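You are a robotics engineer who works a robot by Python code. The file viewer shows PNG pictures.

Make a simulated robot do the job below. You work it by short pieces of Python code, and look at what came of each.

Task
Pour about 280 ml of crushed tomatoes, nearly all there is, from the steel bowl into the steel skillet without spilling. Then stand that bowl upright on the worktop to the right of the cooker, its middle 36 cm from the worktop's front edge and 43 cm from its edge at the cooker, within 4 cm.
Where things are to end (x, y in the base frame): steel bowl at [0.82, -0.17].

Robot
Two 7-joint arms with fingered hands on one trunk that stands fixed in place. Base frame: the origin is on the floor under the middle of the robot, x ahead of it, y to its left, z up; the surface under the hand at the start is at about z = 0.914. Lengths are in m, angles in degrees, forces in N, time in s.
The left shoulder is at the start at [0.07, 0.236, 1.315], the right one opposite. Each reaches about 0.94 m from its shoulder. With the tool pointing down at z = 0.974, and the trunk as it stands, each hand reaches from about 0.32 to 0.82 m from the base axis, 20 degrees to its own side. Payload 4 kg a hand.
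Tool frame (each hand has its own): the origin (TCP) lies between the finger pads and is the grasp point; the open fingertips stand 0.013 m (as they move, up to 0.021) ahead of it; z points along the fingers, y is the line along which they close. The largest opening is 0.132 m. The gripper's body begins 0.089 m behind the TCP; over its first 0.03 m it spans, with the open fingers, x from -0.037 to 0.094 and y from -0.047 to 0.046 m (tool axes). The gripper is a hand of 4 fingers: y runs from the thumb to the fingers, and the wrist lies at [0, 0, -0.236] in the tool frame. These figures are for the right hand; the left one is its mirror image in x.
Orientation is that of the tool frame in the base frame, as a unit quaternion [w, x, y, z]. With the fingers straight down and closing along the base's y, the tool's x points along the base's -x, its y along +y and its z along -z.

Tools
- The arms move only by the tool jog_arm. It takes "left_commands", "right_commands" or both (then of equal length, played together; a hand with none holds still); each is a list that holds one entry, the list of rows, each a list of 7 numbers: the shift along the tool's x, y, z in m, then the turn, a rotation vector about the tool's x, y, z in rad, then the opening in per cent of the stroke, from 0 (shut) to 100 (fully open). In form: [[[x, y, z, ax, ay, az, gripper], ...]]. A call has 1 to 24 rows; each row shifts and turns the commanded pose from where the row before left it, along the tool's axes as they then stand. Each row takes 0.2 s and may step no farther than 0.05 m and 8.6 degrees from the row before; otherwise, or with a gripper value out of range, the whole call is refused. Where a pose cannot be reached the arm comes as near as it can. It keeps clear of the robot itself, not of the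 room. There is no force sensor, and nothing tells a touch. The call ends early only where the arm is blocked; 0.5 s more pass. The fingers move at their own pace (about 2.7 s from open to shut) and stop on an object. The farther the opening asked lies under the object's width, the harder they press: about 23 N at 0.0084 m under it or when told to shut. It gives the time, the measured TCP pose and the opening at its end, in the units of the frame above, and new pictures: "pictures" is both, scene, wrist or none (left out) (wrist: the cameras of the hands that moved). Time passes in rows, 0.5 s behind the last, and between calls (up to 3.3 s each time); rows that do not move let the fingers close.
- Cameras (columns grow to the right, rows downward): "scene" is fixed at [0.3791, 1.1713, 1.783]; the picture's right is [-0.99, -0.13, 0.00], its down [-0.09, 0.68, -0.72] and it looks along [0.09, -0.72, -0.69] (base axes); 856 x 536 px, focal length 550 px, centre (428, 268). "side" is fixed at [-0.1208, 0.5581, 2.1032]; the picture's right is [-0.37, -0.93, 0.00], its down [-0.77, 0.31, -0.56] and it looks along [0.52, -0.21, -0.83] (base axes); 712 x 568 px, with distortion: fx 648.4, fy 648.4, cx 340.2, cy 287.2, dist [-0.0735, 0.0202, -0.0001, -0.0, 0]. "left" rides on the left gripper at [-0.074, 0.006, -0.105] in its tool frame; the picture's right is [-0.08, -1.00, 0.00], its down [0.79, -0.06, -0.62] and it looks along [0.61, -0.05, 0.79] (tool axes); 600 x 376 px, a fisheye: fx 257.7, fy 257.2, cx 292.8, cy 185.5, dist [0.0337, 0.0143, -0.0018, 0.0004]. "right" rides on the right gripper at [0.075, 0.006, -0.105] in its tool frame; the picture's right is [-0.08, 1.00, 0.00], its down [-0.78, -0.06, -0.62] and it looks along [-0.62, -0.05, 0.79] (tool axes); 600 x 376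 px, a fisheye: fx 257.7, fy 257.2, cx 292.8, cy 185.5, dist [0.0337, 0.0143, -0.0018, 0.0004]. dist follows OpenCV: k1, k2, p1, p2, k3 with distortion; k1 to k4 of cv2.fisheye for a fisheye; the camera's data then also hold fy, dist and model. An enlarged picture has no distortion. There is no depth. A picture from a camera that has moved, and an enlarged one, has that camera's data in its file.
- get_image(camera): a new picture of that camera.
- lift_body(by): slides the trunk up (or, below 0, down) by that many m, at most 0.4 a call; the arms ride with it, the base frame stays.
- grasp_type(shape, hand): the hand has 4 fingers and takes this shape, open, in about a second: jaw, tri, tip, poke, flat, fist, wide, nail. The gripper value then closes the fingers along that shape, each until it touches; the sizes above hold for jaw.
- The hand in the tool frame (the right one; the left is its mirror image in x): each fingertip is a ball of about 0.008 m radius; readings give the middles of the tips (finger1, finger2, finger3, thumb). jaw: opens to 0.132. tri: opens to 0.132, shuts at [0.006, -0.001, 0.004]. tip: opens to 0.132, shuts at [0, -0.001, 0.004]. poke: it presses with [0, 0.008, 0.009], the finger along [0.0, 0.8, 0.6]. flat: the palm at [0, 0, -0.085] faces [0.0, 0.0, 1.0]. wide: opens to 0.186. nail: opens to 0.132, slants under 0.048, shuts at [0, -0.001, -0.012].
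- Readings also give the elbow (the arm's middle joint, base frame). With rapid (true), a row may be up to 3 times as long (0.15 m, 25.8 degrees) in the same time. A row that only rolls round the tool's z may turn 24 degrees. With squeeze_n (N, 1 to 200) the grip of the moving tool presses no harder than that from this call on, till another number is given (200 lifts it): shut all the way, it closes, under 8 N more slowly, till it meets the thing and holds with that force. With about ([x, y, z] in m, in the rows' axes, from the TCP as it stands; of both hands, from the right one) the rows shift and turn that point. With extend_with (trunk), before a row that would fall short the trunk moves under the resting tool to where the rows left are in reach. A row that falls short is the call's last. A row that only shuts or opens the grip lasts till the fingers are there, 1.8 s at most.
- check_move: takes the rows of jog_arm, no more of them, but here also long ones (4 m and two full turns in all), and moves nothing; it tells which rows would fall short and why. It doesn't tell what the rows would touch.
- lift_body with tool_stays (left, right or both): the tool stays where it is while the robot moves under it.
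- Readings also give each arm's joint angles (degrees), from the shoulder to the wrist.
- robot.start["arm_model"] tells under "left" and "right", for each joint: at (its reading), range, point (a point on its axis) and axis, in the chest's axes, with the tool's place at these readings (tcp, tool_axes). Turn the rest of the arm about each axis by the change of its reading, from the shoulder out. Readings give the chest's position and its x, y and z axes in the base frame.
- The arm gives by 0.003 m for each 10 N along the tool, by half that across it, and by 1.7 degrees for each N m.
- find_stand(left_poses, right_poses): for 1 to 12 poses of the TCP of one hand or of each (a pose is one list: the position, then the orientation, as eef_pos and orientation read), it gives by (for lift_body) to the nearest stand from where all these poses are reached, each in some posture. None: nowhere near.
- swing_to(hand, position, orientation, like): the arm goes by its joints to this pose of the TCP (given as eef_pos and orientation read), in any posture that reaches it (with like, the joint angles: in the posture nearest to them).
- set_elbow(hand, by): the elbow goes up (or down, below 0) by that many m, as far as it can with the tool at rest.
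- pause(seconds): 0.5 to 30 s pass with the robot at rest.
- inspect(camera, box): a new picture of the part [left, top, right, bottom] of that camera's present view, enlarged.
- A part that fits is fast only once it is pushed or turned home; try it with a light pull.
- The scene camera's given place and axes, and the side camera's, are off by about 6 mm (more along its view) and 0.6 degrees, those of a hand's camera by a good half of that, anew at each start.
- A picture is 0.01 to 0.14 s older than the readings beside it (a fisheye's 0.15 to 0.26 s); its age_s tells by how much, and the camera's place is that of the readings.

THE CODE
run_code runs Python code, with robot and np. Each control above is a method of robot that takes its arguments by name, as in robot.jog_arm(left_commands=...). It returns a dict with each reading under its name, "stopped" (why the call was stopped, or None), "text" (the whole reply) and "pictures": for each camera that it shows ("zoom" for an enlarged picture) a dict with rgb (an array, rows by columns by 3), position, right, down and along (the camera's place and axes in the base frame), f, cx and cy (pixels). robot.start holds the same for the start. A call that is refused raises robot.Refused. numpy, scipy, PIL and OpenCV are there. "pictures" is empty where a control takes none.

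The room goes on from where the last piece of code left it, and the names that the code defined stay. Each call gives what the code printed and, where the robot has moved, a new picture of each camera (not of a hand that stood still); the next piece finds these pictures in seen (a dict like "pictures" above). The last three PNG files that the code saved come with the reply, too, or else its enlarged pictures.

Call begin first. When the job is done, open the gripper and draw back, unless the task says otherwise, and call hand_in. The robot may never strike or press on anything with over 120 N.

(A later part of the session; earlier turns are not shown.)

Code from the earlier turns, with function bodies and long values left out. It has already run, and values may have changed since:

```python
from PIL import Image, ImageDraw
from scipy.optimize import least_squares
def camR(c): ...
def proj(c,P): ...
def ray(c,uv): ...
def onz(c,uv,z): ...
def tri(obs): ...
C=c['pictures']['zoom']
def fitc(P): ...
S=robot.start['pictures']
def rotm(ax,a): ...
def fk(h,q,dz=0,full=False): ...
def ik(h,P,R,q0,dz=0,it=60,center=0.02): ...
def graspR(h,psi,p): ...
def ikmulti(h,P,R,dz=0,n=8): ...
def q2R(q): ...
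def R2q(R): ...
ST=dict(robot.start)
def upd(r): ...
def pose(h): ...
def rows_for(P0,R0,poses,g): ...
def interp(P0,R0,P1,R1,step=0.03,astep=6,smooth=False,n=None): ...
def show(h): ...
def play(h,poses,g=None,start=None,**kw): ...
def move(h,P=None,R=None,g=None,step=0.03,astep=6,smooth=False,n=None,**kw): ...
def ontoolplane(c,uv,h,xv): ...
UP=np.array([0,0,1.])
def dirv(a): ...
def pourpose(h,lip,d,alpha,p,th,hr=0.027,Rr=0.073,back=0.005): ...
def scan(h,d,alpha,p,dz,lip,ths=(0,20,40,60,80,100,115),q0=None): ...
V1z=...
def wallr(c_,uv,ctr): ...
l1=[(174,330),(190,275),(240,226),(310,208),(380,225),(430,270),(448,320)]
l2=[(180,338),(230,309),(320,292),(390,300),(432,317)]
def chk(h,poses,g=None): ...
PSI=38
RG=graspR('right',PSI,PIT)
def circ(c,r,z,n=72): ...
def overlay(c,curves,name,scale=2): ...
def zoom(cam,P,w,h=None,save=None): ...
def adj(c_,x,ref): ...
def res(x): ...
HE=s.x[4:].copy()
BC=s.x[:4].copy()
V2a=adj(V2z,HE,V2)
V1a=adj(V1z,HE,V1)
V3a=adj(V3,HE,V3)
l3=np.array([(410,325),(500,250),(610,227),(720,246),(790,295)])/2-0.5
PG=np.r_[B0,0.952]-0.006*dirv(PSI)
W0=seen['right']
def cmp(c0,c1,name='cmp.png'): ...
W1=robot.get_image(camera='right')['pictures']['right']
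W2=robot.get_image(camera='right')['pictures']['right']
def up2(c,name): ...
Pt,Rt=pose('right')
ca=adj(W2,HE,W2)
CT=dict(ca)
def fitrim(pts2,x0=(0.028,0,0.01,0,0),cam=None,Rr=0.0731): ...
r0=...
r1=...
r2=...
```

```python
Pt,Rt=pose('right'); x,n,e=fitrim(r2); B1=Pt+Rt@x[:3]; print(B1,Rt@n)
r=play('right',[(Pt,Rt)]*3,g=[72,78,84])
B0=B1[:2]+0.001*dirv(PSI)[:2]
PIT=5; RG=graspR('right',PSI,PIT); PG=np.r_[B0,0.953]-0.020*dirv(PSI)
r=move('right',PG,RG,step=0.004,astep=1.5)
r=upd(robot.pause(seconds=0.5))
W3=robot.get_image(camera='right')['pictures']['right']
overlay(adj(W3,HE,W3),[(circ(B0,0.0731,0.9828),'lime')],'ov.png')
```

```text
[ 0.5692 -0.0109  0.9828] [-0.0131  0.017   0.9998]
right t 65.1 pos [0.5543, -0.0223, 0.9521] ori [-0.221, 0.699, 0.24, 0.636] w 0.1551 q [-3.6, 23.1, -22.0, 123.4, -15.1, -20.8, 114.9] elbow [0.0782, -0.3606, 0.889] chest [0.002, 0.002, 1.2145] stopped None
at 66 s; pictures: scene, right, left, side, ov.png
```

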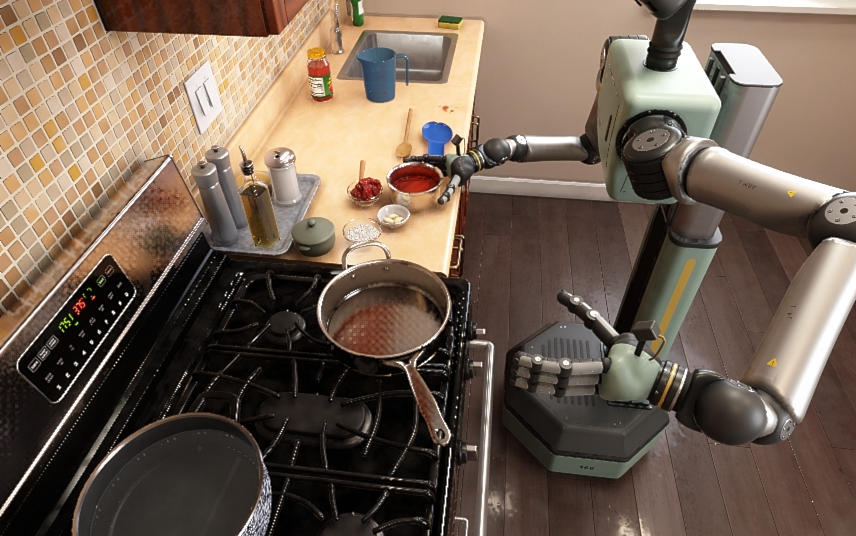

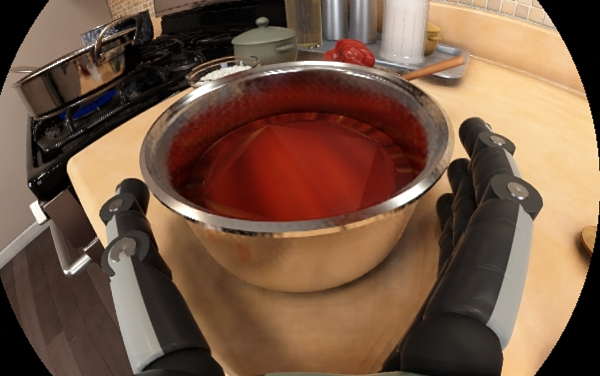

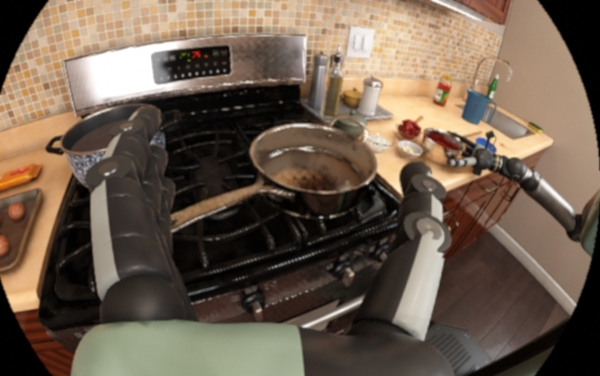

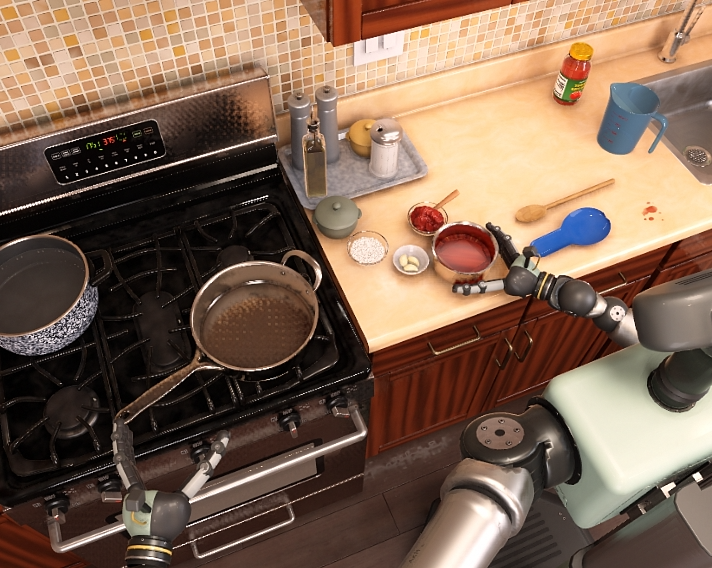

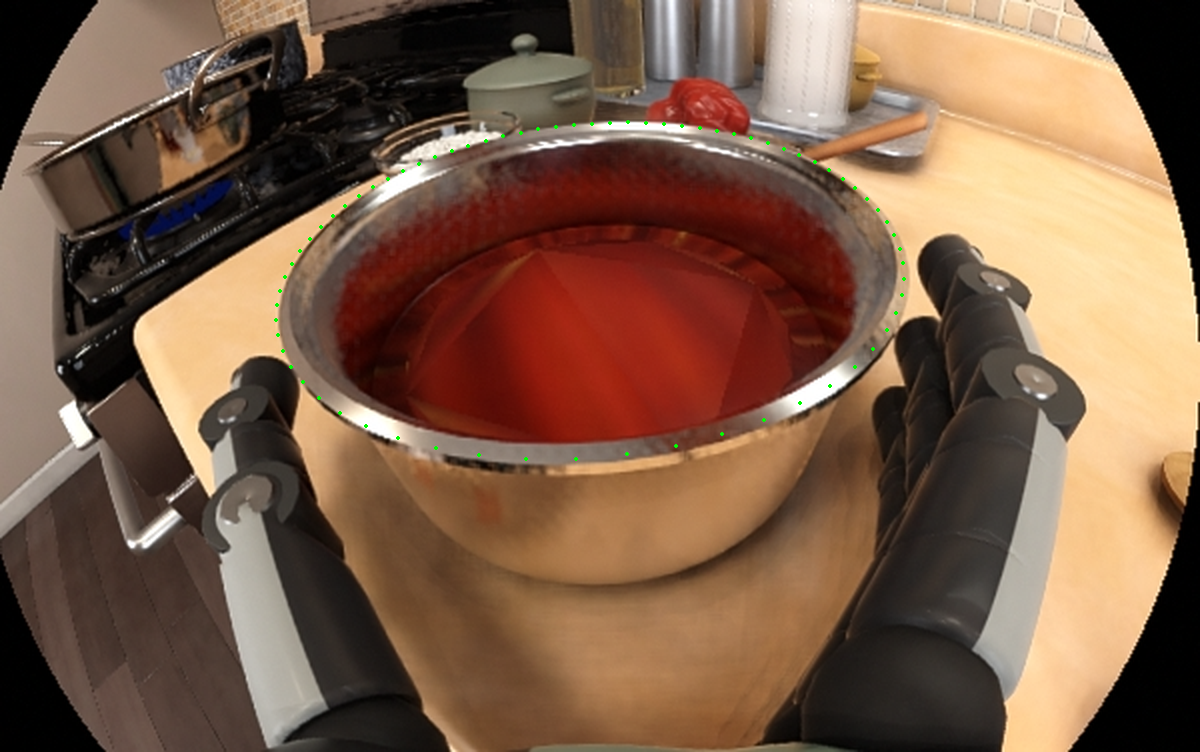

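```python
Pt,Rt=pose('right')
r=play('right',[(Pt,Rt)]*2,g=[0,0]); show('right'); print(ST['right_fingertips'])
r=upd(robot.pause(seconds=1)); print(ST['right_fingertips'],ST['right_grip_width'])
W4=robot.get_image(camera='right')['pictures']['right']; up2(W4,'a0.png')
r=move('right',Pt+[0,0,0.008],Rt,step=0.002)
r=upd(robot.pause(seconds=1.5)); print(ST['right_fingertips'],ST['right_grip_width'])
W5=robot.get_image(camera='right')['pictures']['right']; cmp(W4,W5)
zoom('left',[0.55,-0.03,0.96],80,save='zl.png')
```

```text
right t 68.0 pos [0.5542, -0.0226, 0.9518] ori [-0.22, 0.698, 0.24, 0.638] w 0.1236 q [-3.8, 23.0, -22.0, 123.3, -14.8, -20.2, 114.4] elbow [0.0777, -0.3602, 0.8919] chest [0.002, 0.0018, 1.2145] stopped None
[[0.0228, 0.07, 0.0056], [-0.0003, 0.0681, 0.0075], [-0.0225, 0.0664, 0.005], [0.0004, -0.0681, 0.0049]]
[[0.0228, 0.07, 0.0056], [-0.0003, 0.0681, 0.0075], [-0.0225, 0.0664, 0.005], [0.0004, -0.0681, 0.0049]] 0.1229
right t 70.5 pos [0.5542, -0.022, 0.9593] ori [-0.22, 0.702, 0.242, 0.633] w 0.1225 q [-3.0, 23.3, -21.8, 124.6, -15.8, -22.6, 115.8] elbow [0.0806, -0.3643, 0.8901] chest [0.0023, 0.0036, 1.2152] stopped None
[[0.0228, 0.07, 0.0056], [0.0, 0.068, 0.0061], [-0.0225, 0.0664, 0.005], [0.0004, -0.0681, 0.0049]] 0.1225
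at 72 s; pictures: scene, right, side, a0.png, cmp.png, zl.png
```

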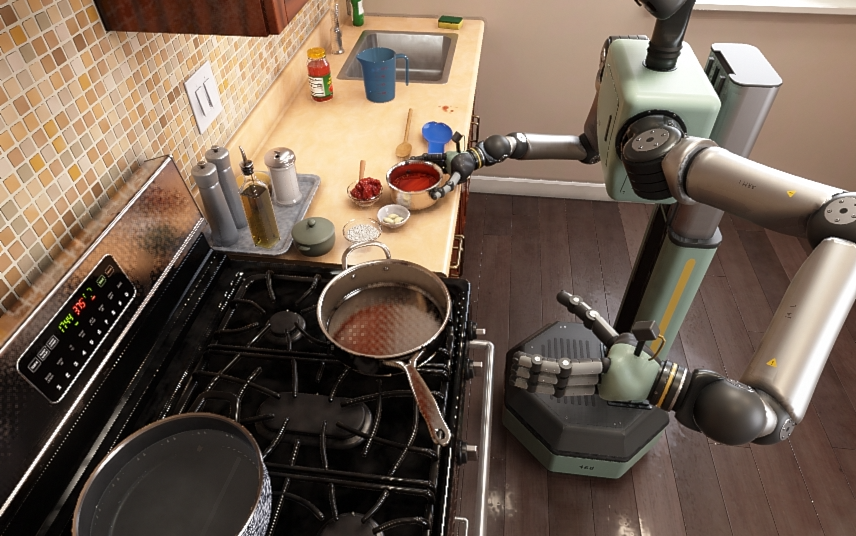

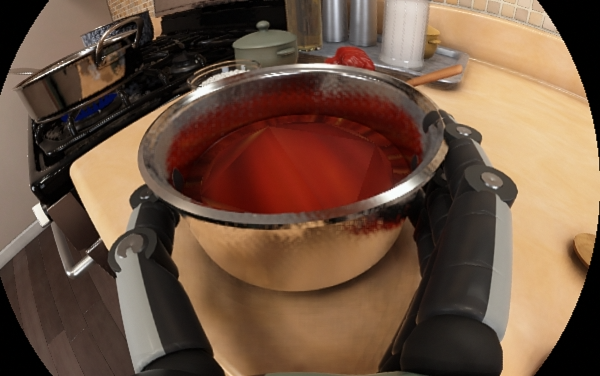

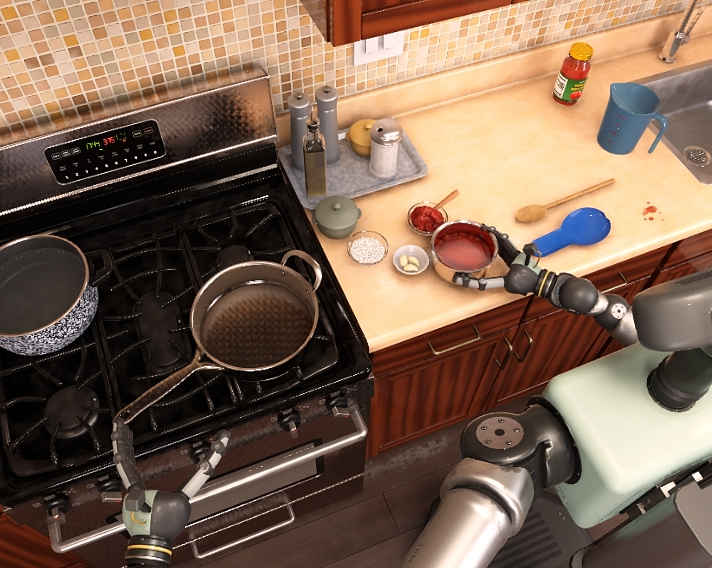

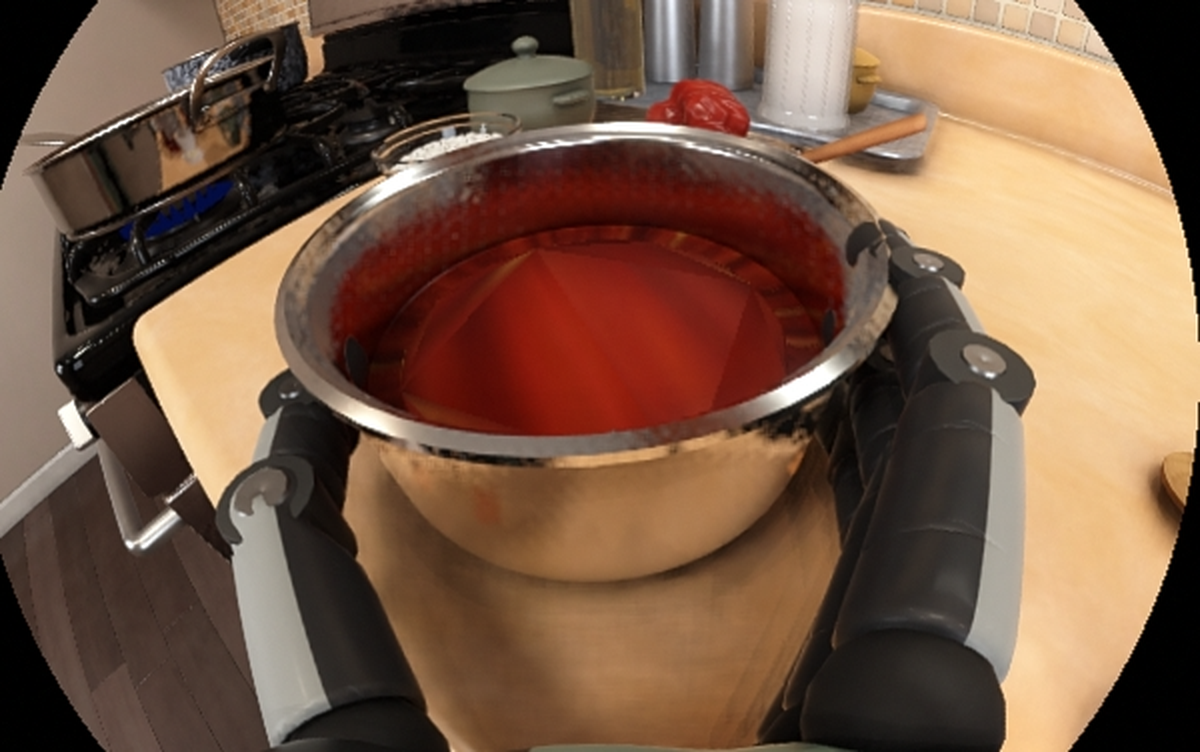

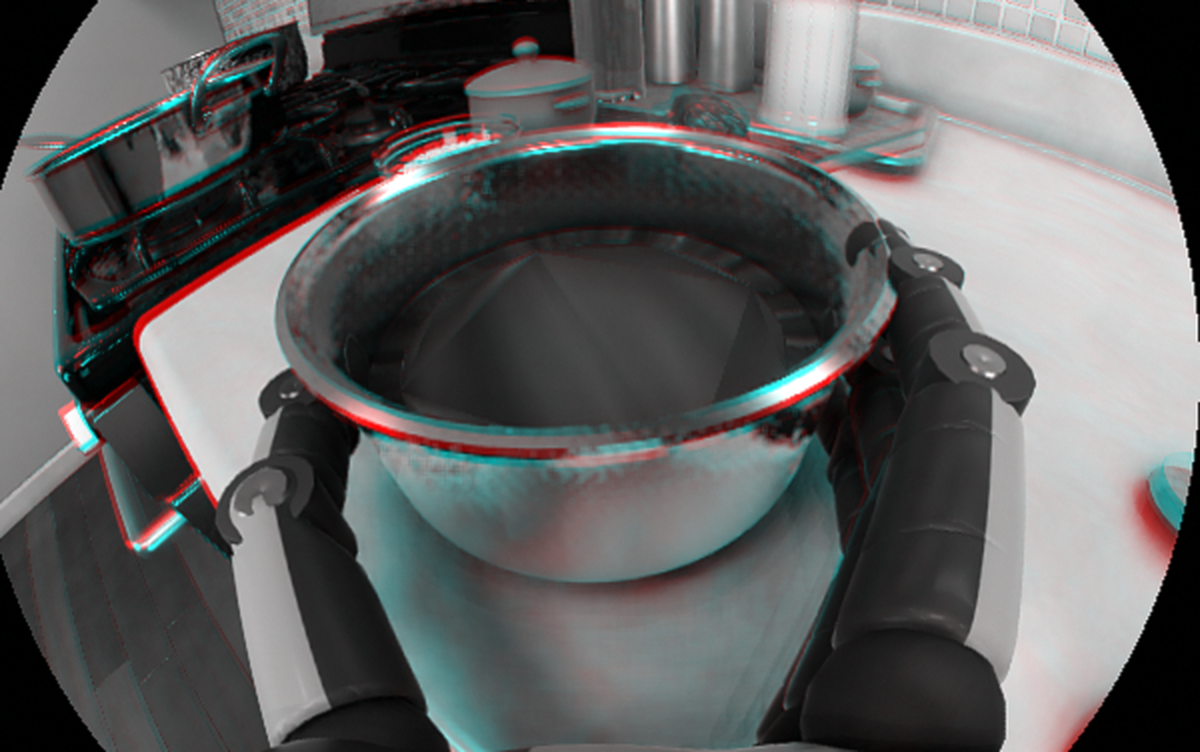

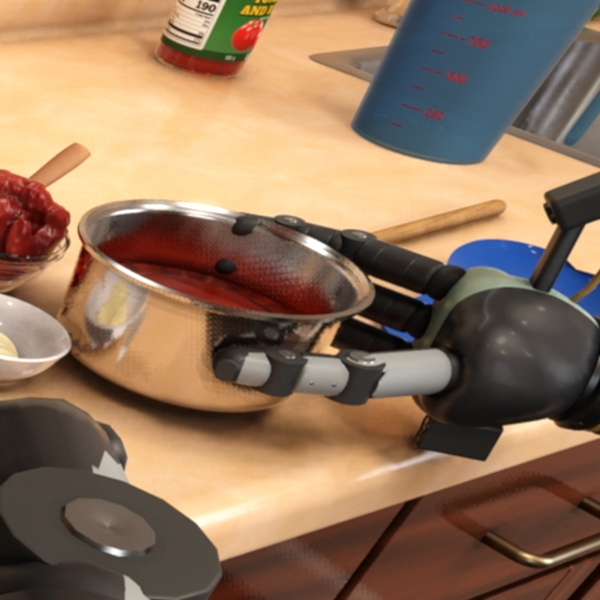

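```python
r=move('right',Pt+[0,0,0.016],Rt,step=0.003)
W6=robot.get_image(camera='right')['pictures']['right']; cmp(W5,W6,'cmp0.png')
r=upd(robot.pause(seconds=15)); print(ST['right_fingertips'],ST['right_grip_width'])
W7=robot.get_image(camera='right')['pictures']['right']; cmp(W6,W7)
```

```text
right t 73.0 pos [0.556, -0.0226, 0.9689] ori [-0.221, 0.7, 0.241, 0.634] w 0.1224 q [-2.5, 23.4, -21.4, 125.4, -16.3, -23.2, 116.9] elbow [0.0837, -0.3637, 0.8913] chest [0.0022, 0.0035, 1.2152] stopped None
[[0.0228, 0.07, 0.0056], [0.0, 0.068, 0.0061], [-0.0232, 0.0659, 0.0059], [0.0003, -0.0696, 0.0048]] 0.123
at 88 s; pictures: scene, right, side, cmp0.png, cmp.png
```

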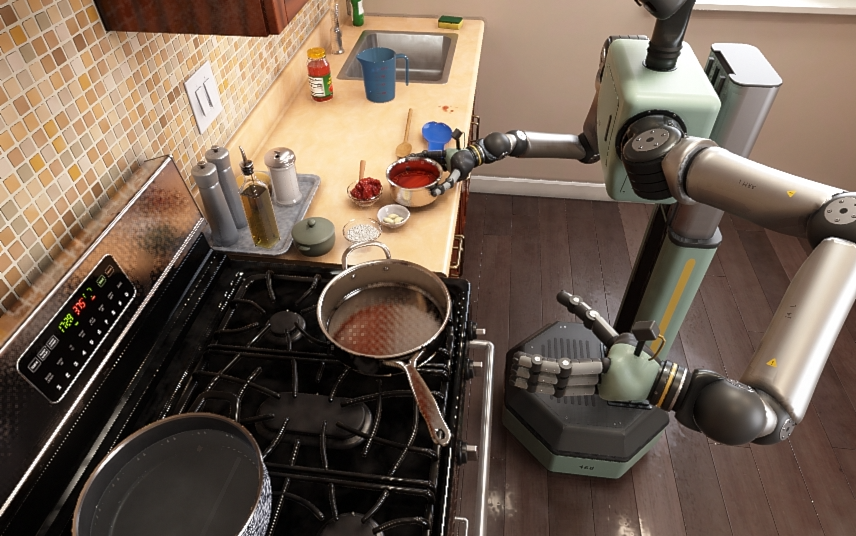

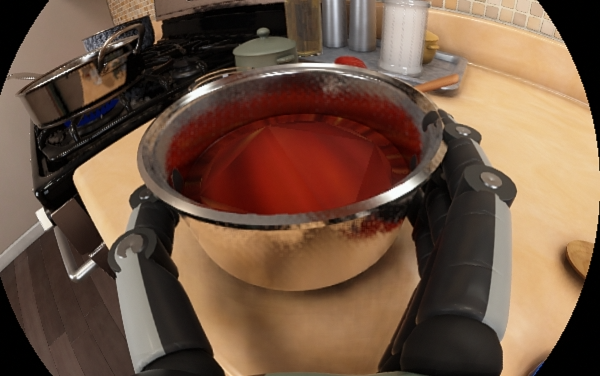

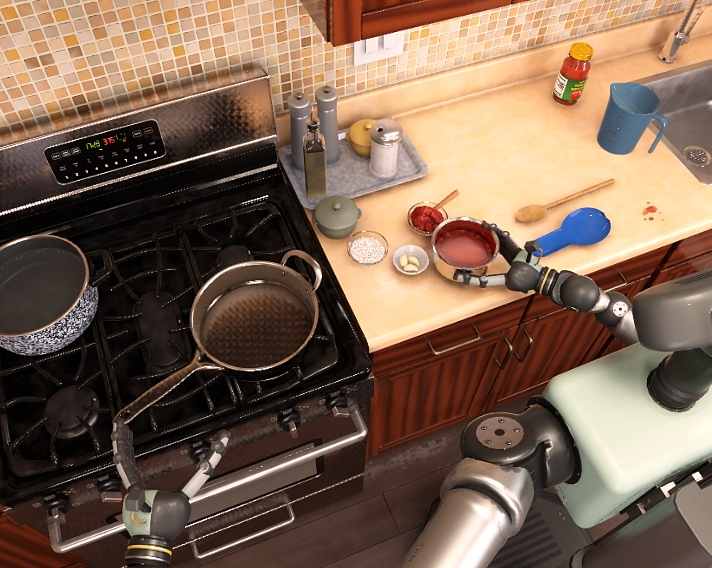

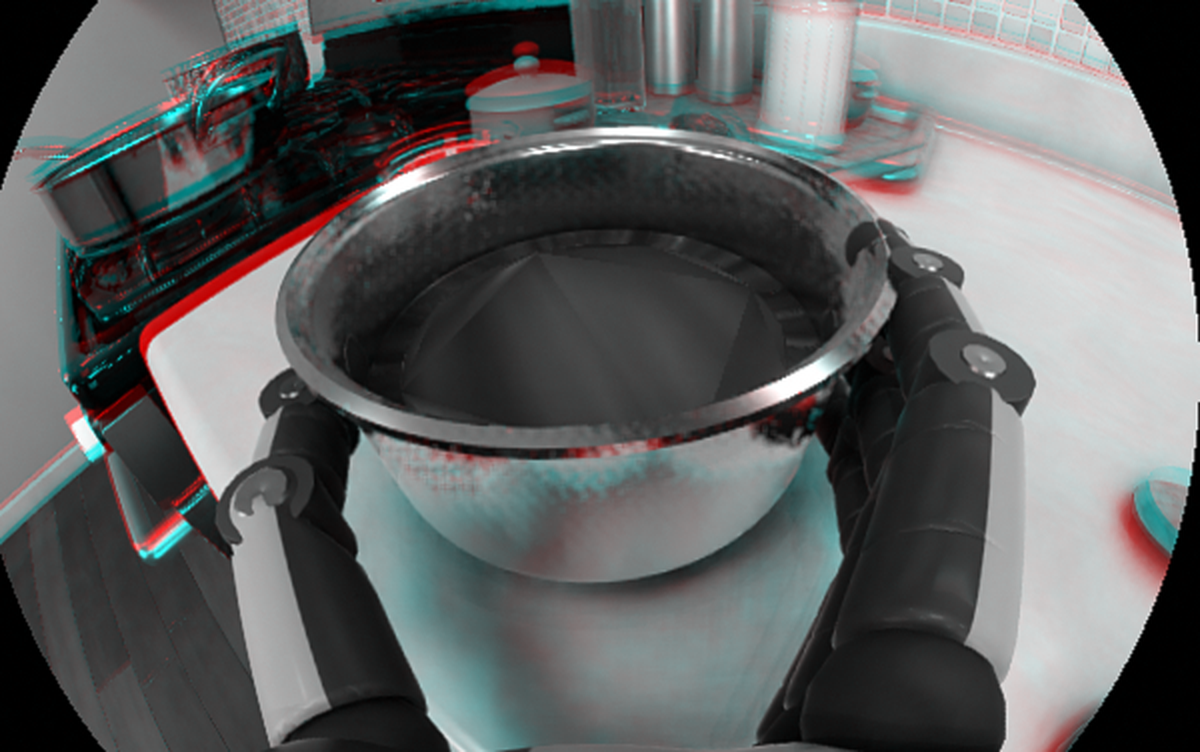

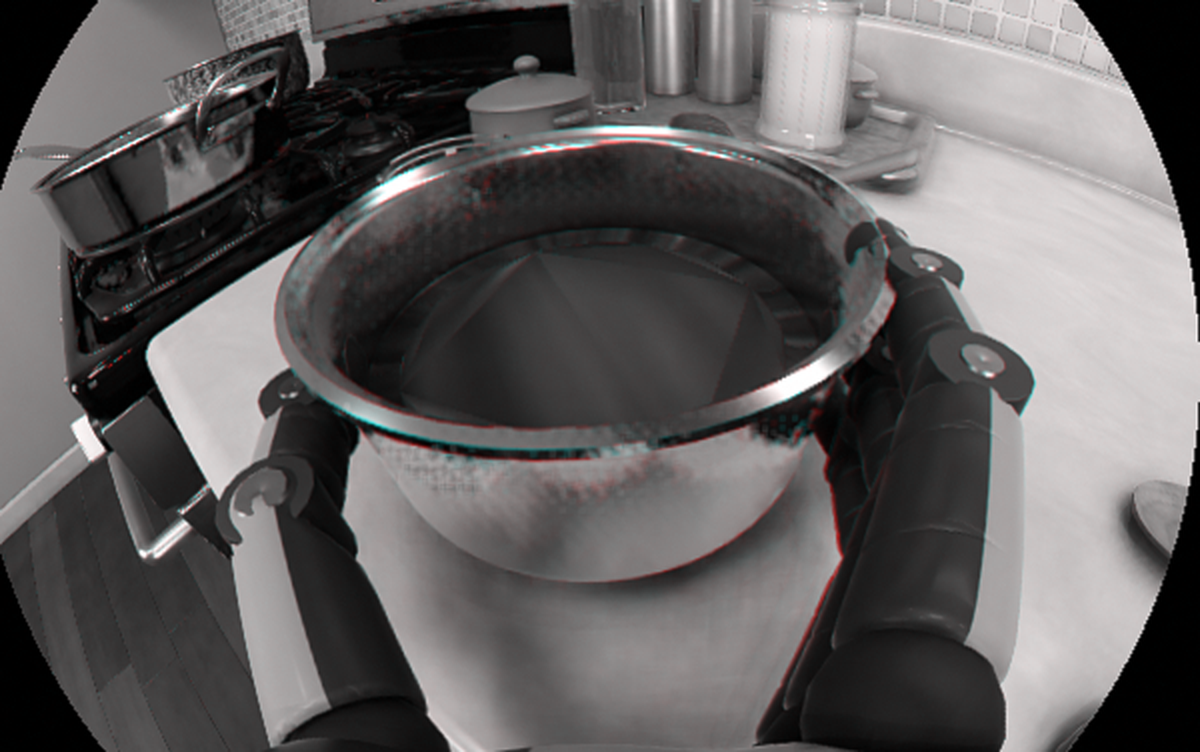

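```python
r7=[(275,315),(295,255),(370,192),(480,146),(620,126),(750,137),(835,176),(880,225),(895,290),(865,345),(780,405),(680,436),(560,449),(450,440),(350,407),(292,362)]
x,n,e=fitrim(r7); print(x,n,e)
def setbowl(x,n):
    global cT,BT
    cT=x[:3].copy(); f=np.array([0,0,1.]); f=f-n*(f@n); f/=np.linalg.norm(f)
    BT=np.stack([f,np.cross(n,f),n],1)   # bowl axes (forward, left, up) in the tool frame
setbowl(x,n)
def bowl_now():
    P,R=pose('right'); return P+R@cT,R@BT
def tool_for(c,Rb):
    R=Rb@BT.T; return c-R@cT,R
def Rbowl(psi,alpha,th):
    return rotm(np.cross(UP,dirv(psi+alpha)),np.radians(th))@rotm(UP,np.radians(psi))
c0,Rb0=bowl_now(); print(c0,Rb0)
overlay(CT|{'rgb':W7['rgb']},[(cT+0.0731*np.c_[np.cos(np.linspace(0,6.28,72)),np.sin(np.linspace(0,6.28,72))]@BT[:,:2].T,'lime')],'ov.png')
c1=np.r_[c0[:2]-0.012*dirv(PSI)[:2],1.018]
r=move('right',*tool_for(c1,Rbowl(PSI,80,0)),step=0.005,astep=1,smooth=True)
r=play('right',[tool_for(c1,Rbowl(PSI,80,th)) for th in np.linspace(1.5,18,12)]); show('right')
r=upd(robot.pause(seconds=3)); print(ST['right_fingertips'],ST['right_grip_width'])
W8=robot.get_image(camera='right')['pictures']['right']; cmp(W7,W8); up2(W8,'a0.png')
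```

```text
[ 0.0331 -0.0004  0.0178 -4.5227 -0.7519] [ 0.9968 -0.0131 -0.0788] 0.001006866194199948
[ 0.5724 -0.0095  1.    ] [[ 0.7882 -0.6154  0.0092]
 [ 0.6152  0.7882  0.0176]
 [-0.0181 -0.0082  0.9998]]
right t 89.6 pos [0.5471, -0.0296, 0.9846] ori [-0.224, 0.696, 0.236, 0.64] w 0.123 q [-2.8, 25.3, -20.7, 128.6, -16.4, -24.2, 119.5] elbow [0.0862, -0.3771, 0.8954] chest [0.0027, 0.0015, 1.2135] stopped None
right t 92.5 pos [0.5501, -0.037, 0.9895] ori [-0.11, 0.672, 0.336, 0.651] w 0.1202 q [-0.7, 27.8, -21.9, 130.3, -15.4, -29.3, 105.1] elbow [0.0935, -0.3847, 0.9024] chest [0.0028, 0.0015, 1.2135] stopped None
[[0.023, 0.0683, 0.0063], [0.0002, 0.0671, 0.0058], [-0.0231, 0.0656, 0.0045], [0.0007, -0.0696, 0.0034]] 0.1195
at 95 s; pictures: scene, right, side, ov.png, cmp.png, a0.png
```

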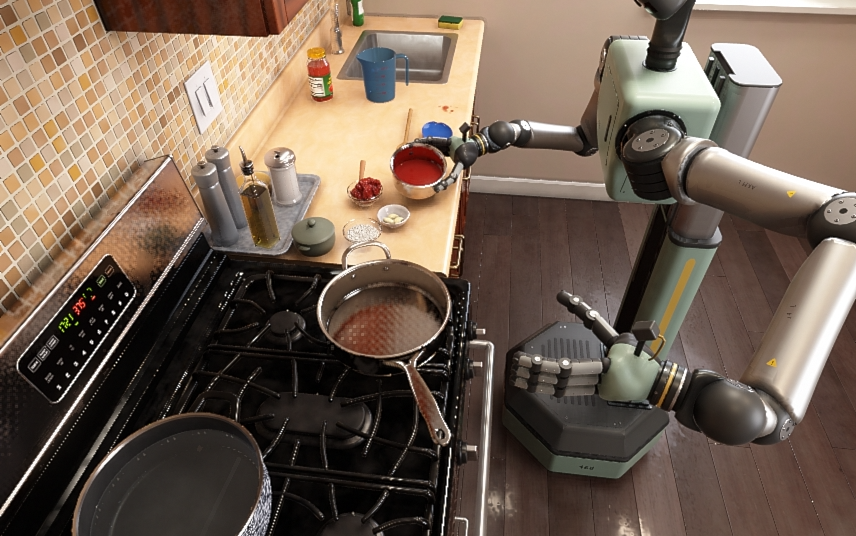

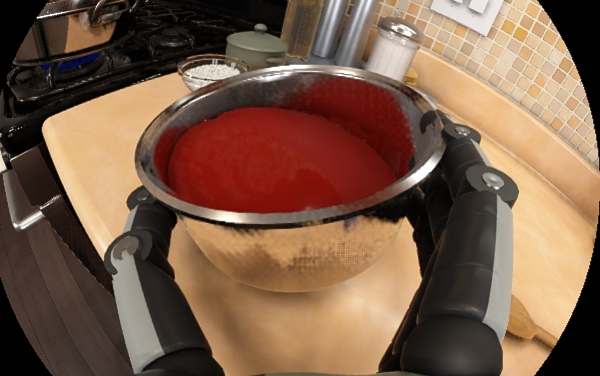

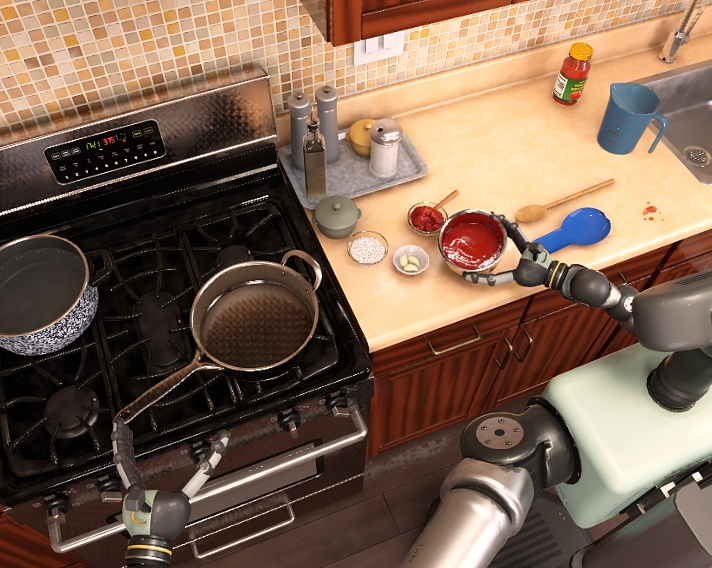

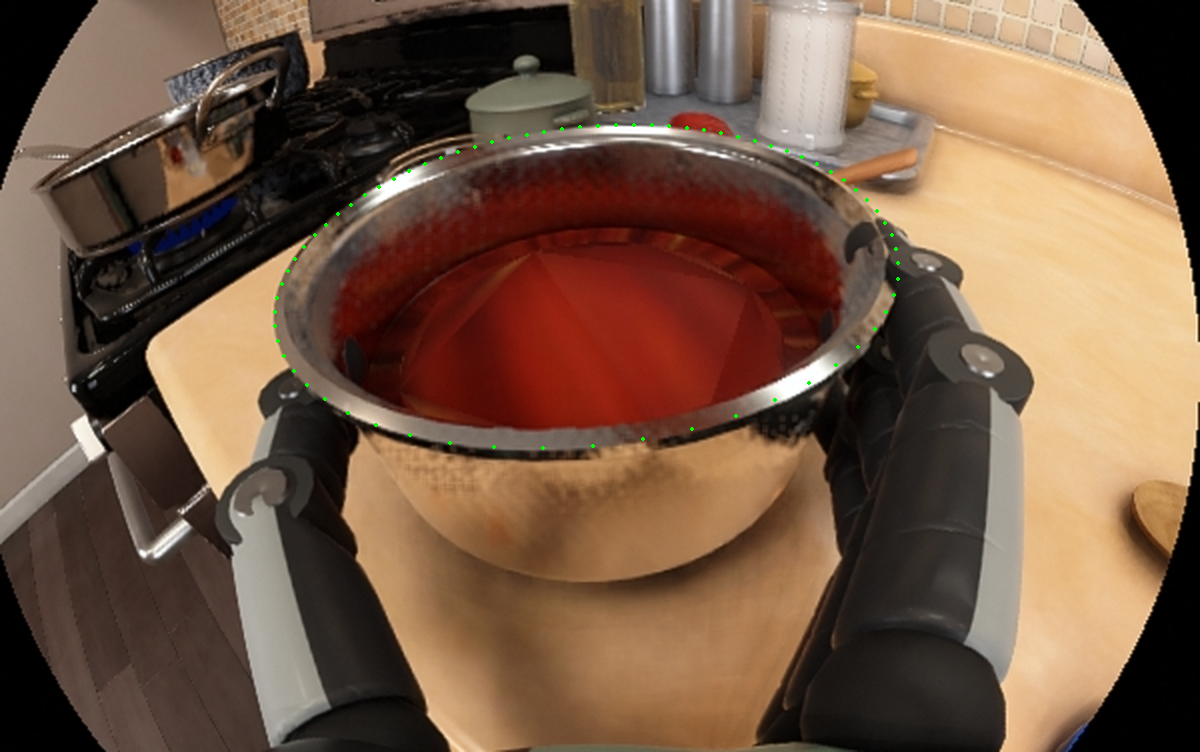

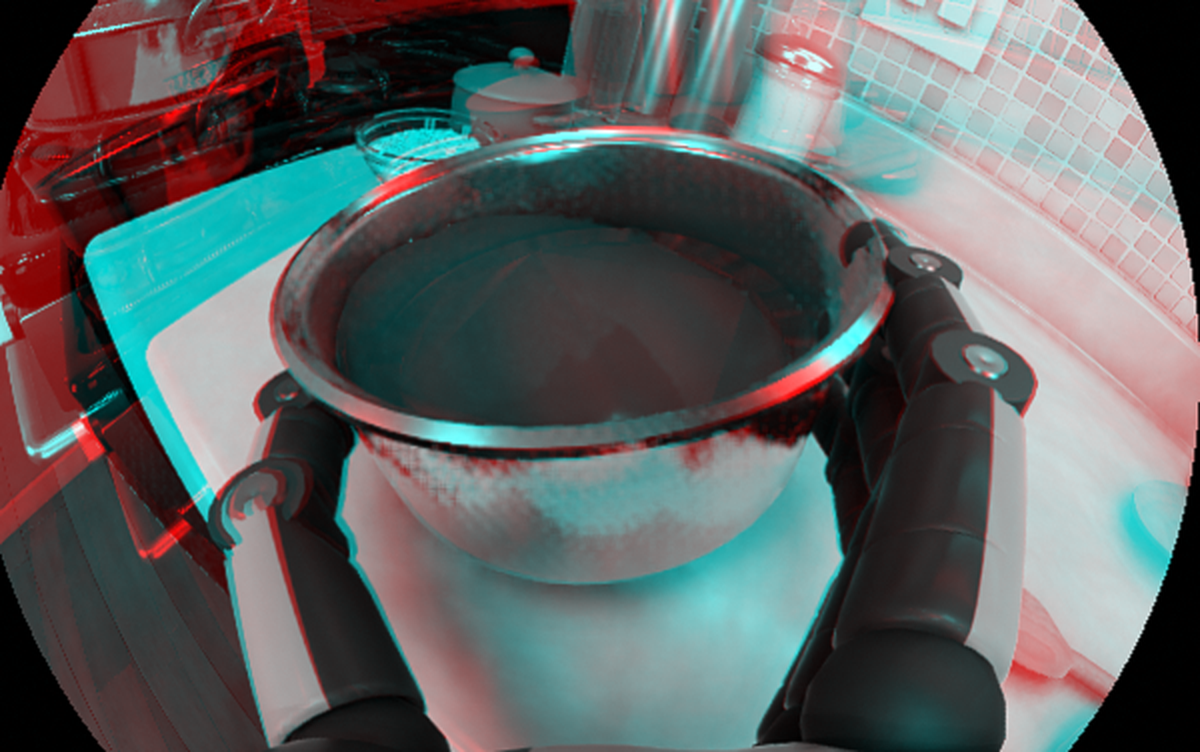

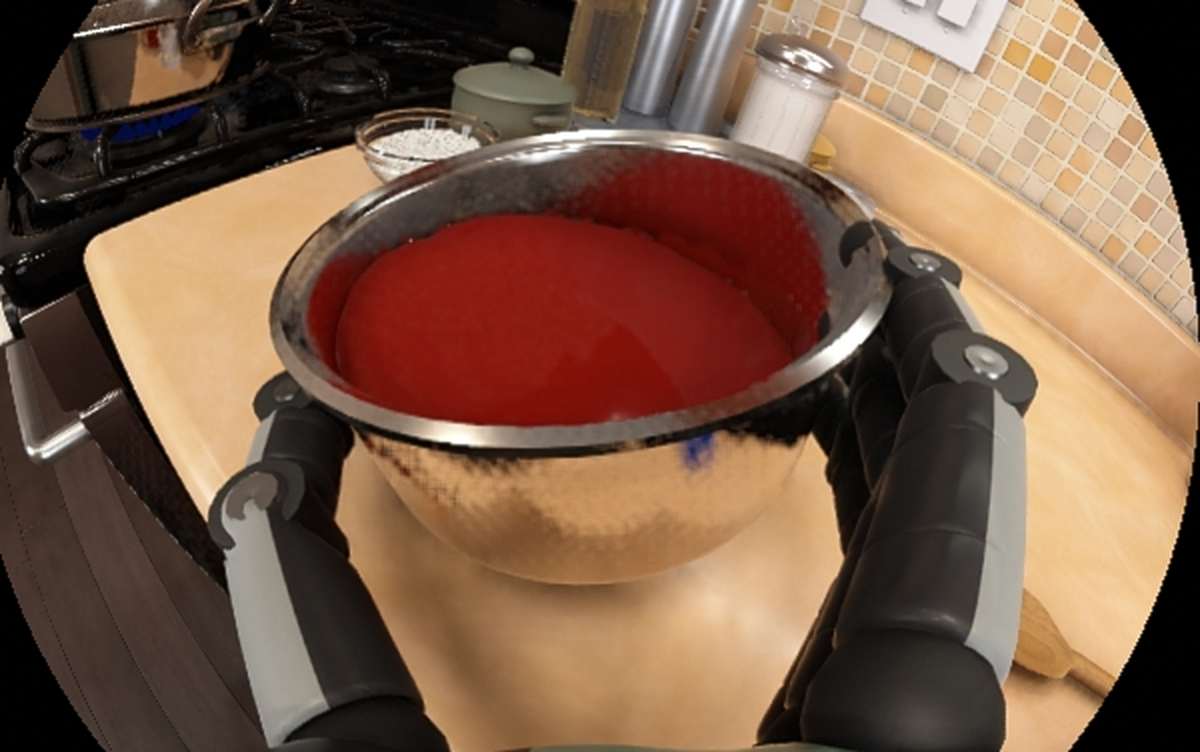

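```python
r=play('right',[tool_for(c1,Rbowl(PSI,80,th)) for th in np.linspace(16.5,0,12)]); show('right'); print(ST['right_fingertips'])
W9=robot.get_image(camera='right')['pictures']['right']; cmp(W7,W9)
Ca=adj(C,HE,S['right'])
lC=[(258,195),(295,215),(315,260),(318,290),(305,345),(265,392),(215,416),(170,420),(130,405)]
def res(x):
    out=[]
    for c_,l in((V1a,l1),(V2a,l2),(V3a,l3),(Ca,lC)):
        P=onz(c_,l,x[0]); out+=list(np.hypot(P[:,0]-BC[0],P[:,1]-BC[1])-x[1])
    return out
s=least_squares(res,[0.945,0.064]); print(s.x,np.round(s.fun*1000,1))
im=Image.fromarray(V1z['rgb']).resize((1200,1200),Image.LANCZOS).crop((200,250,1000,1000)); im.save('v1.png')
```

```text
right t 98.1 pos [0.5461, -0.0303, 0.9863] ori [-0.227, 0.695, 0.235, 0.64] w 0.1195 q [-3.0, 25.0, -20.3, 128.5, -16.8, -23.9, 119.7] elbow [0.0816, -0.3709, 0.8936] chest [0.0027, 0.0016, 1.2135] stopped None
[[0.0221, 0.069, 0.0064], [0.0002, 0.0671, 0.0058], [-0.0231, 0.0656, 0.0045], [0.0007, -0.0696, 0.0034]]
[0.9464 0.0636] [-1.2 -0.8  0.3  0.1 -0.7 -0.4  0.4 -1.9 -1.9 -0.7 -0.9 -0.2  1.   0.9  0.8  2.5  3.8 -1.2  0.2 -1.2 -0.9  0.9  0.6 -0.3  0.3  0.3]
at 98 s; pictures: scene, right, side, cmp.png, v1.png
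```

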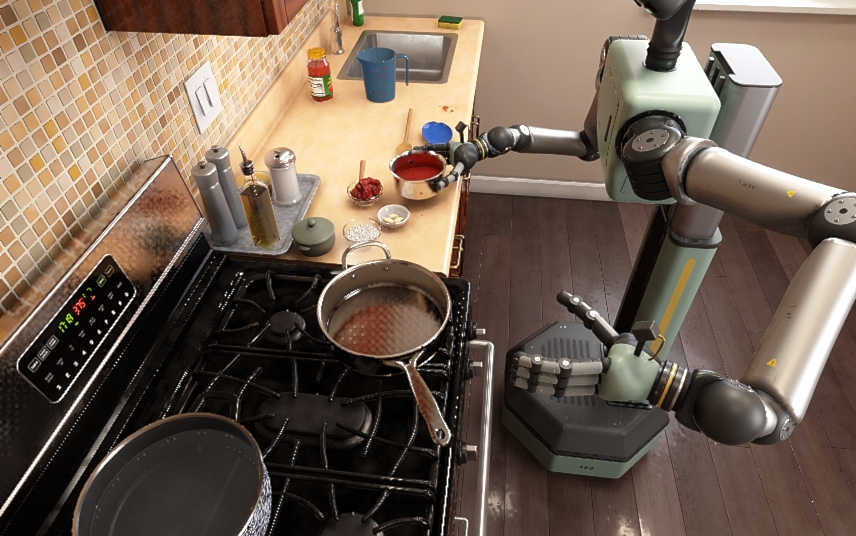

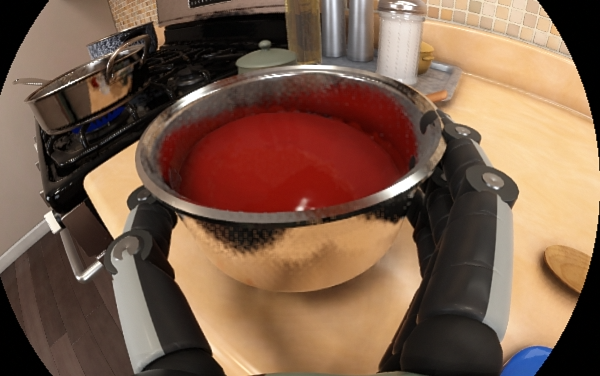

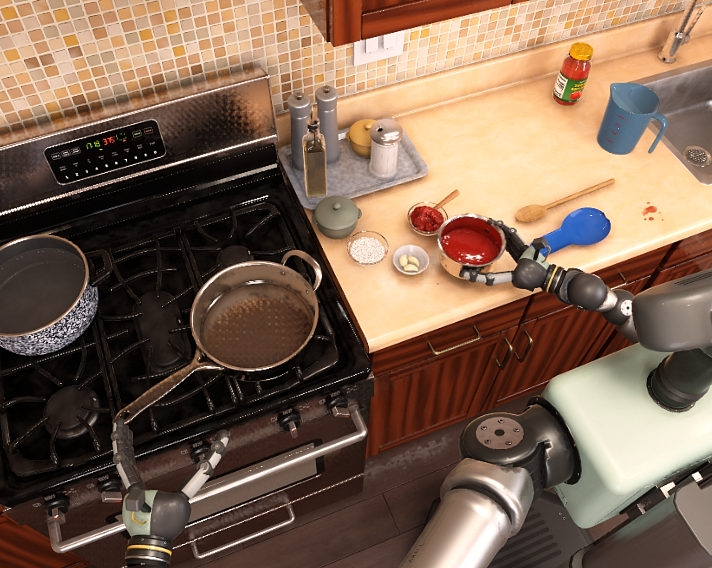

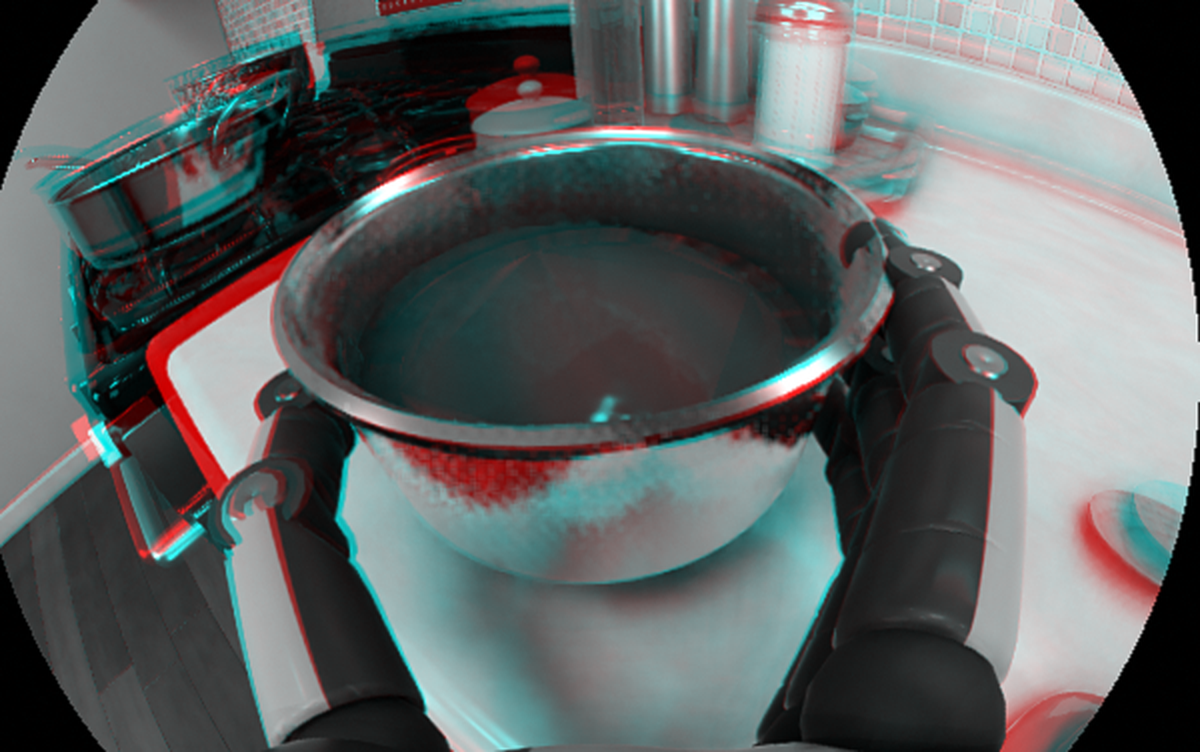

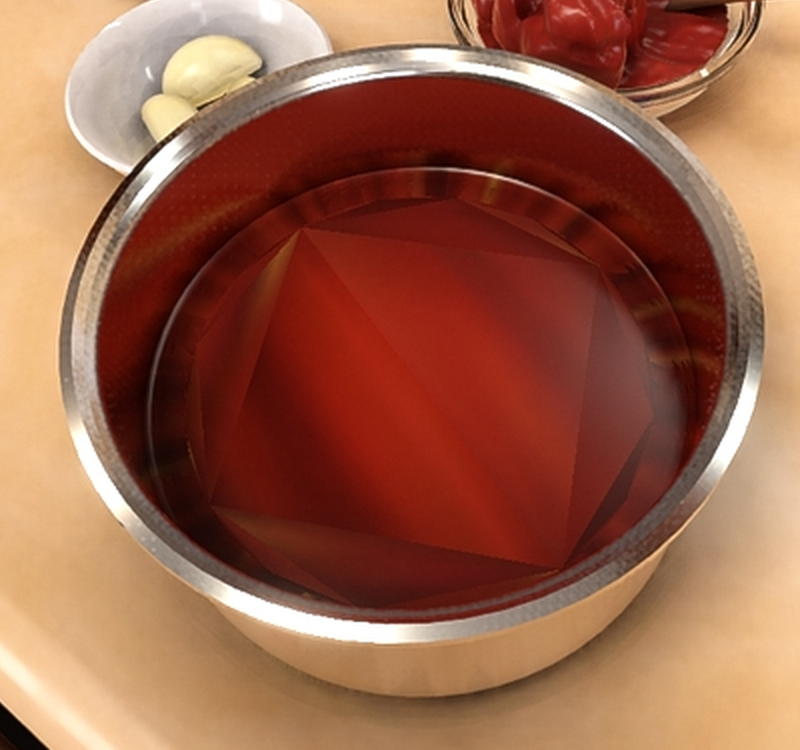

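```python
r8=[(271,315),(292,255),(370,192),(480,148),(615,129),(745,139),(830,176),(876,222),(892,290),(862,345),(780,402),(680,433),(560,446),(450,437),(350,405),(289,361)]
x,n,e=fitrim(r8); print(x,n,e); setbowl(x,n)
SK=np.array([0.562,0.472,1.008]); ALPHA=80
def lipz(th): return np.interp(th,[0,20,40,60,80,120],[1.125,1.10,1.072,1.052,1.042,1.042])
def psi_of(th): return np.interp(th,[0,120],[63,67])
def pour_bowl(th,offd=None):
    psi=psi_of(th); d=psi+ALPHA
    od=np.interp(th,[0,50,100,120],[0.025,0.02,0.0,-0.005]) if offd is None else offd
    lip=SK-od*dirv(d)-0.005*dirv(psi); lip[2]=lipz(th)
    Rb=Rbowl(psi,ALPHA,th); return lip-Rb@(0.0731*dirv(ALPHA)),Rb
def pp(th): return tool_for(*pour_bowl(th))
t=np.linspace(0,2*np.pi,120)
obs=np.r_[circ(SK,0.13,1.01,120),[[0.6246,0.3312,1.036]+u*dirv(24)*0.04 for u in np.linspace(-1,1,9)],[SK+0.135*dirv(294)+u*dirv(24)*0.04+[0,0,0.015] for u in (-1,1)]]
def clear(P,R):
    c=P+R@cT; Rb=R@BT
    bp=np.concatenate([np.c_[rr*np.cos(t),rr*np.sin(t),np.full(120,zz)] for rr,zz in((0.073,0),(0.066,-0.02),(0.065,-0.045),(0.063,-0.069),(0.04,-0.069),(0.02,-0.069))])@Rb.T+c
    db=np.linalg.norm(bp[:,None]-obs[None],axis=2).min()
    sph=[([0,0,-0.115],0.052),([0,0,-0.17],0.04),([0,0,-0.236],0.05),([0.08,0,-0.105],0.022),([0,-0.07,0],0.012),([0,-0.066,-0.02],0.014),([0,-0.055,-0.05],0.015),([-0.023,0.066,0],0.012),([-0.023,0.055,-0.05],0.014)]
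    dh=min(np.linalg.norm(P+R@np.array(p)-obs,axis=1).min()-r_ for p,r_ in sph)
    return round(db,3),round(dh,3)
for th in (0,10,20,30,40,50,60,80,100,115): P,R=pp(th); print(th,P,clear(P,R))
cU=np.r_[c1[:2],1.125]
path=[tool_for(cU,Rbowl(PSI,80,0))]+[pp(th) for th in (0,20,40,60,80,100,115,125)]
print(chk('right',path))
```

```text
[ 0.033  -0.001   0.0177 -3.7763 -0.4888] [ 0.9978 -0.0085 -0.0659] 0.0010616766544320967
0 [0.6297 0.3906 1.0932] (np.float64(0.02), np.float64(0.019))
10 [0.6328 0.389  1.0946] (np.float64(0.027), np.float64(0.023))
20 [0.634  0.3889 1.0965] (np.float64(0.03), np.float64(0.027))
30 [0.6332 0.3903 1.097 ] (np.float64(0.031), np.float64(0.03))
40 [0.6303 0.3931 1.0972] (np.float64(0.032), np.float64(0.032))
50 [0.6253 0.3973 1.1007] (np.float64(0.036), np.float64(0.037))
60 [0.6161 0.4045 1.1029] (np.float64(0.042), np.float64(0.042))
80 [0.5926 0.4217 1.1125] (np.float64(0.057), np.float64(0.054))
100 [0.5642 0.4414 1.1235] (np.float64(0.082), np.float64(0.066))
115 [0.5431 0.4553 1.1254] (np.float64(0.087), np.float64(0.071))
every row is in reach
right fingertips at the last pose, as now bent (base frame): [[0.494, 0.511, 1.165], [0.509, 0.498, 1.177], [0.524, 0.485, 1.189], [0.559, 0.435, 1.066]]
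at 99 s; pictures: scene, side
```

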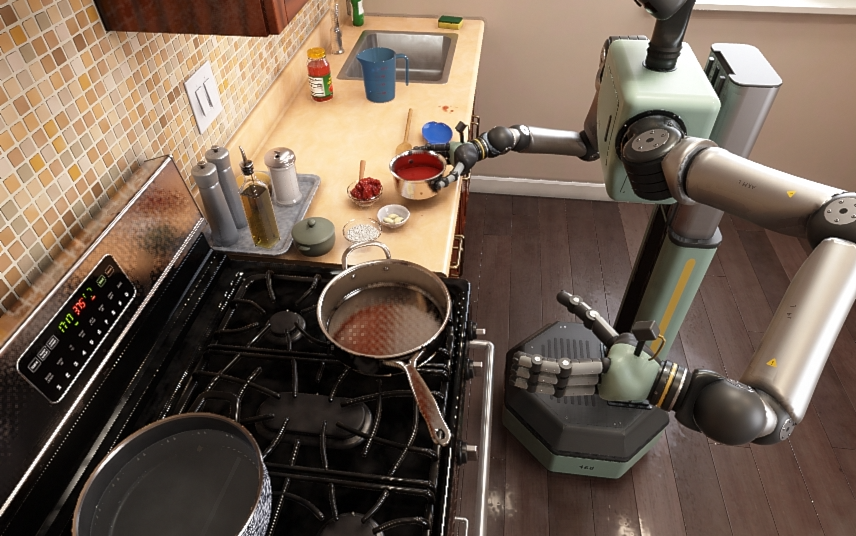

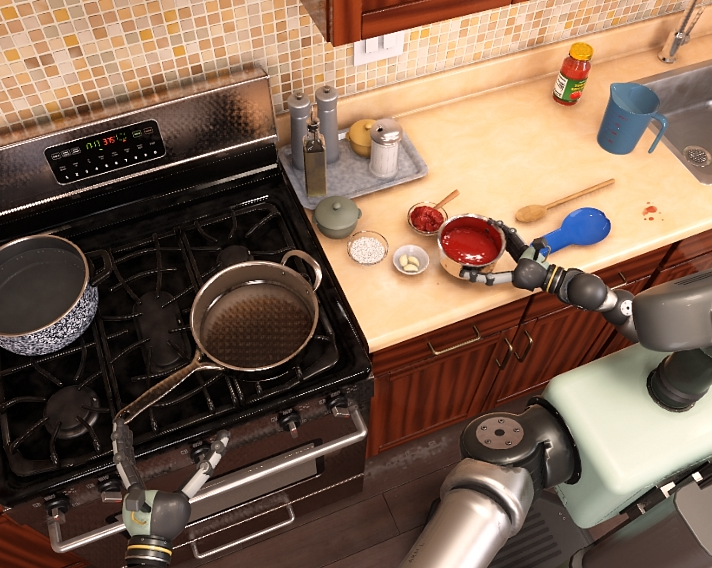

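```python
def lipz(th): return np.interp(th,[0,20,40,60,80,120],[1.135,1.105,1.072,1.052,1.042,1.042])
r=move('right',*tool_for(np.r_[c1[0]+0.005,c1[1]+0.01,1.135],Rbowl(42,80,0)),step=0.012,astep=2,smooth=True)
r=move('right',*tool_for(np.array([0.585,0.19,1.135]),Rbowl(52,80,0)),step=0.016,astep=2,smooth=True)
print(ST['right_fingertips'])
W10=robot.get_image(camera='right')['pictures']['right']; cmp(W9,W10)
zl=zoom('left',SK+[0,-0.06,0.03],220,170,save='zl.png')
overlay(zl,[(circ(SK,0.128,1.008),'lime'),(np.array([[0.6246,0.3312,1.031]]),'cyan')],'zl.png',1)
```

```text
right t 102.4 pos [0.5526, -0.0215, 1.1013] ori [-0.248, 0.684, 0.258, 0.636] w 0.1195 q [15.4, 29.1, -17.8, 135.1, -33.8, -33.8, 145.2] elbow [0.1789, -0.3974, 0.9255] chest [0.003, 0.0015, 1.2135] stopped None
right t 107.5 pos [0.5741, 0.1742, 1.104] ori [-0.301, 0.658, 0.32, 0.612] w 0.1194 q [28.9, 6.1, -37.1, 114.8, -26.5, -38.4, 129.0] elbow [0.2626, -0.2555, 0.9221] chest [0.002, 0.0028, 1.2142] stopped None
[[0.0228, 0.068, 0.0054], [0.0002, 0.0671, 0.0058], [-0.0231, 0.0656, 0.0045], [0.0007, -0.0696, 0.0034]]
at 108 s; pictures: scene, right, side, cmp.png, zl.png
```

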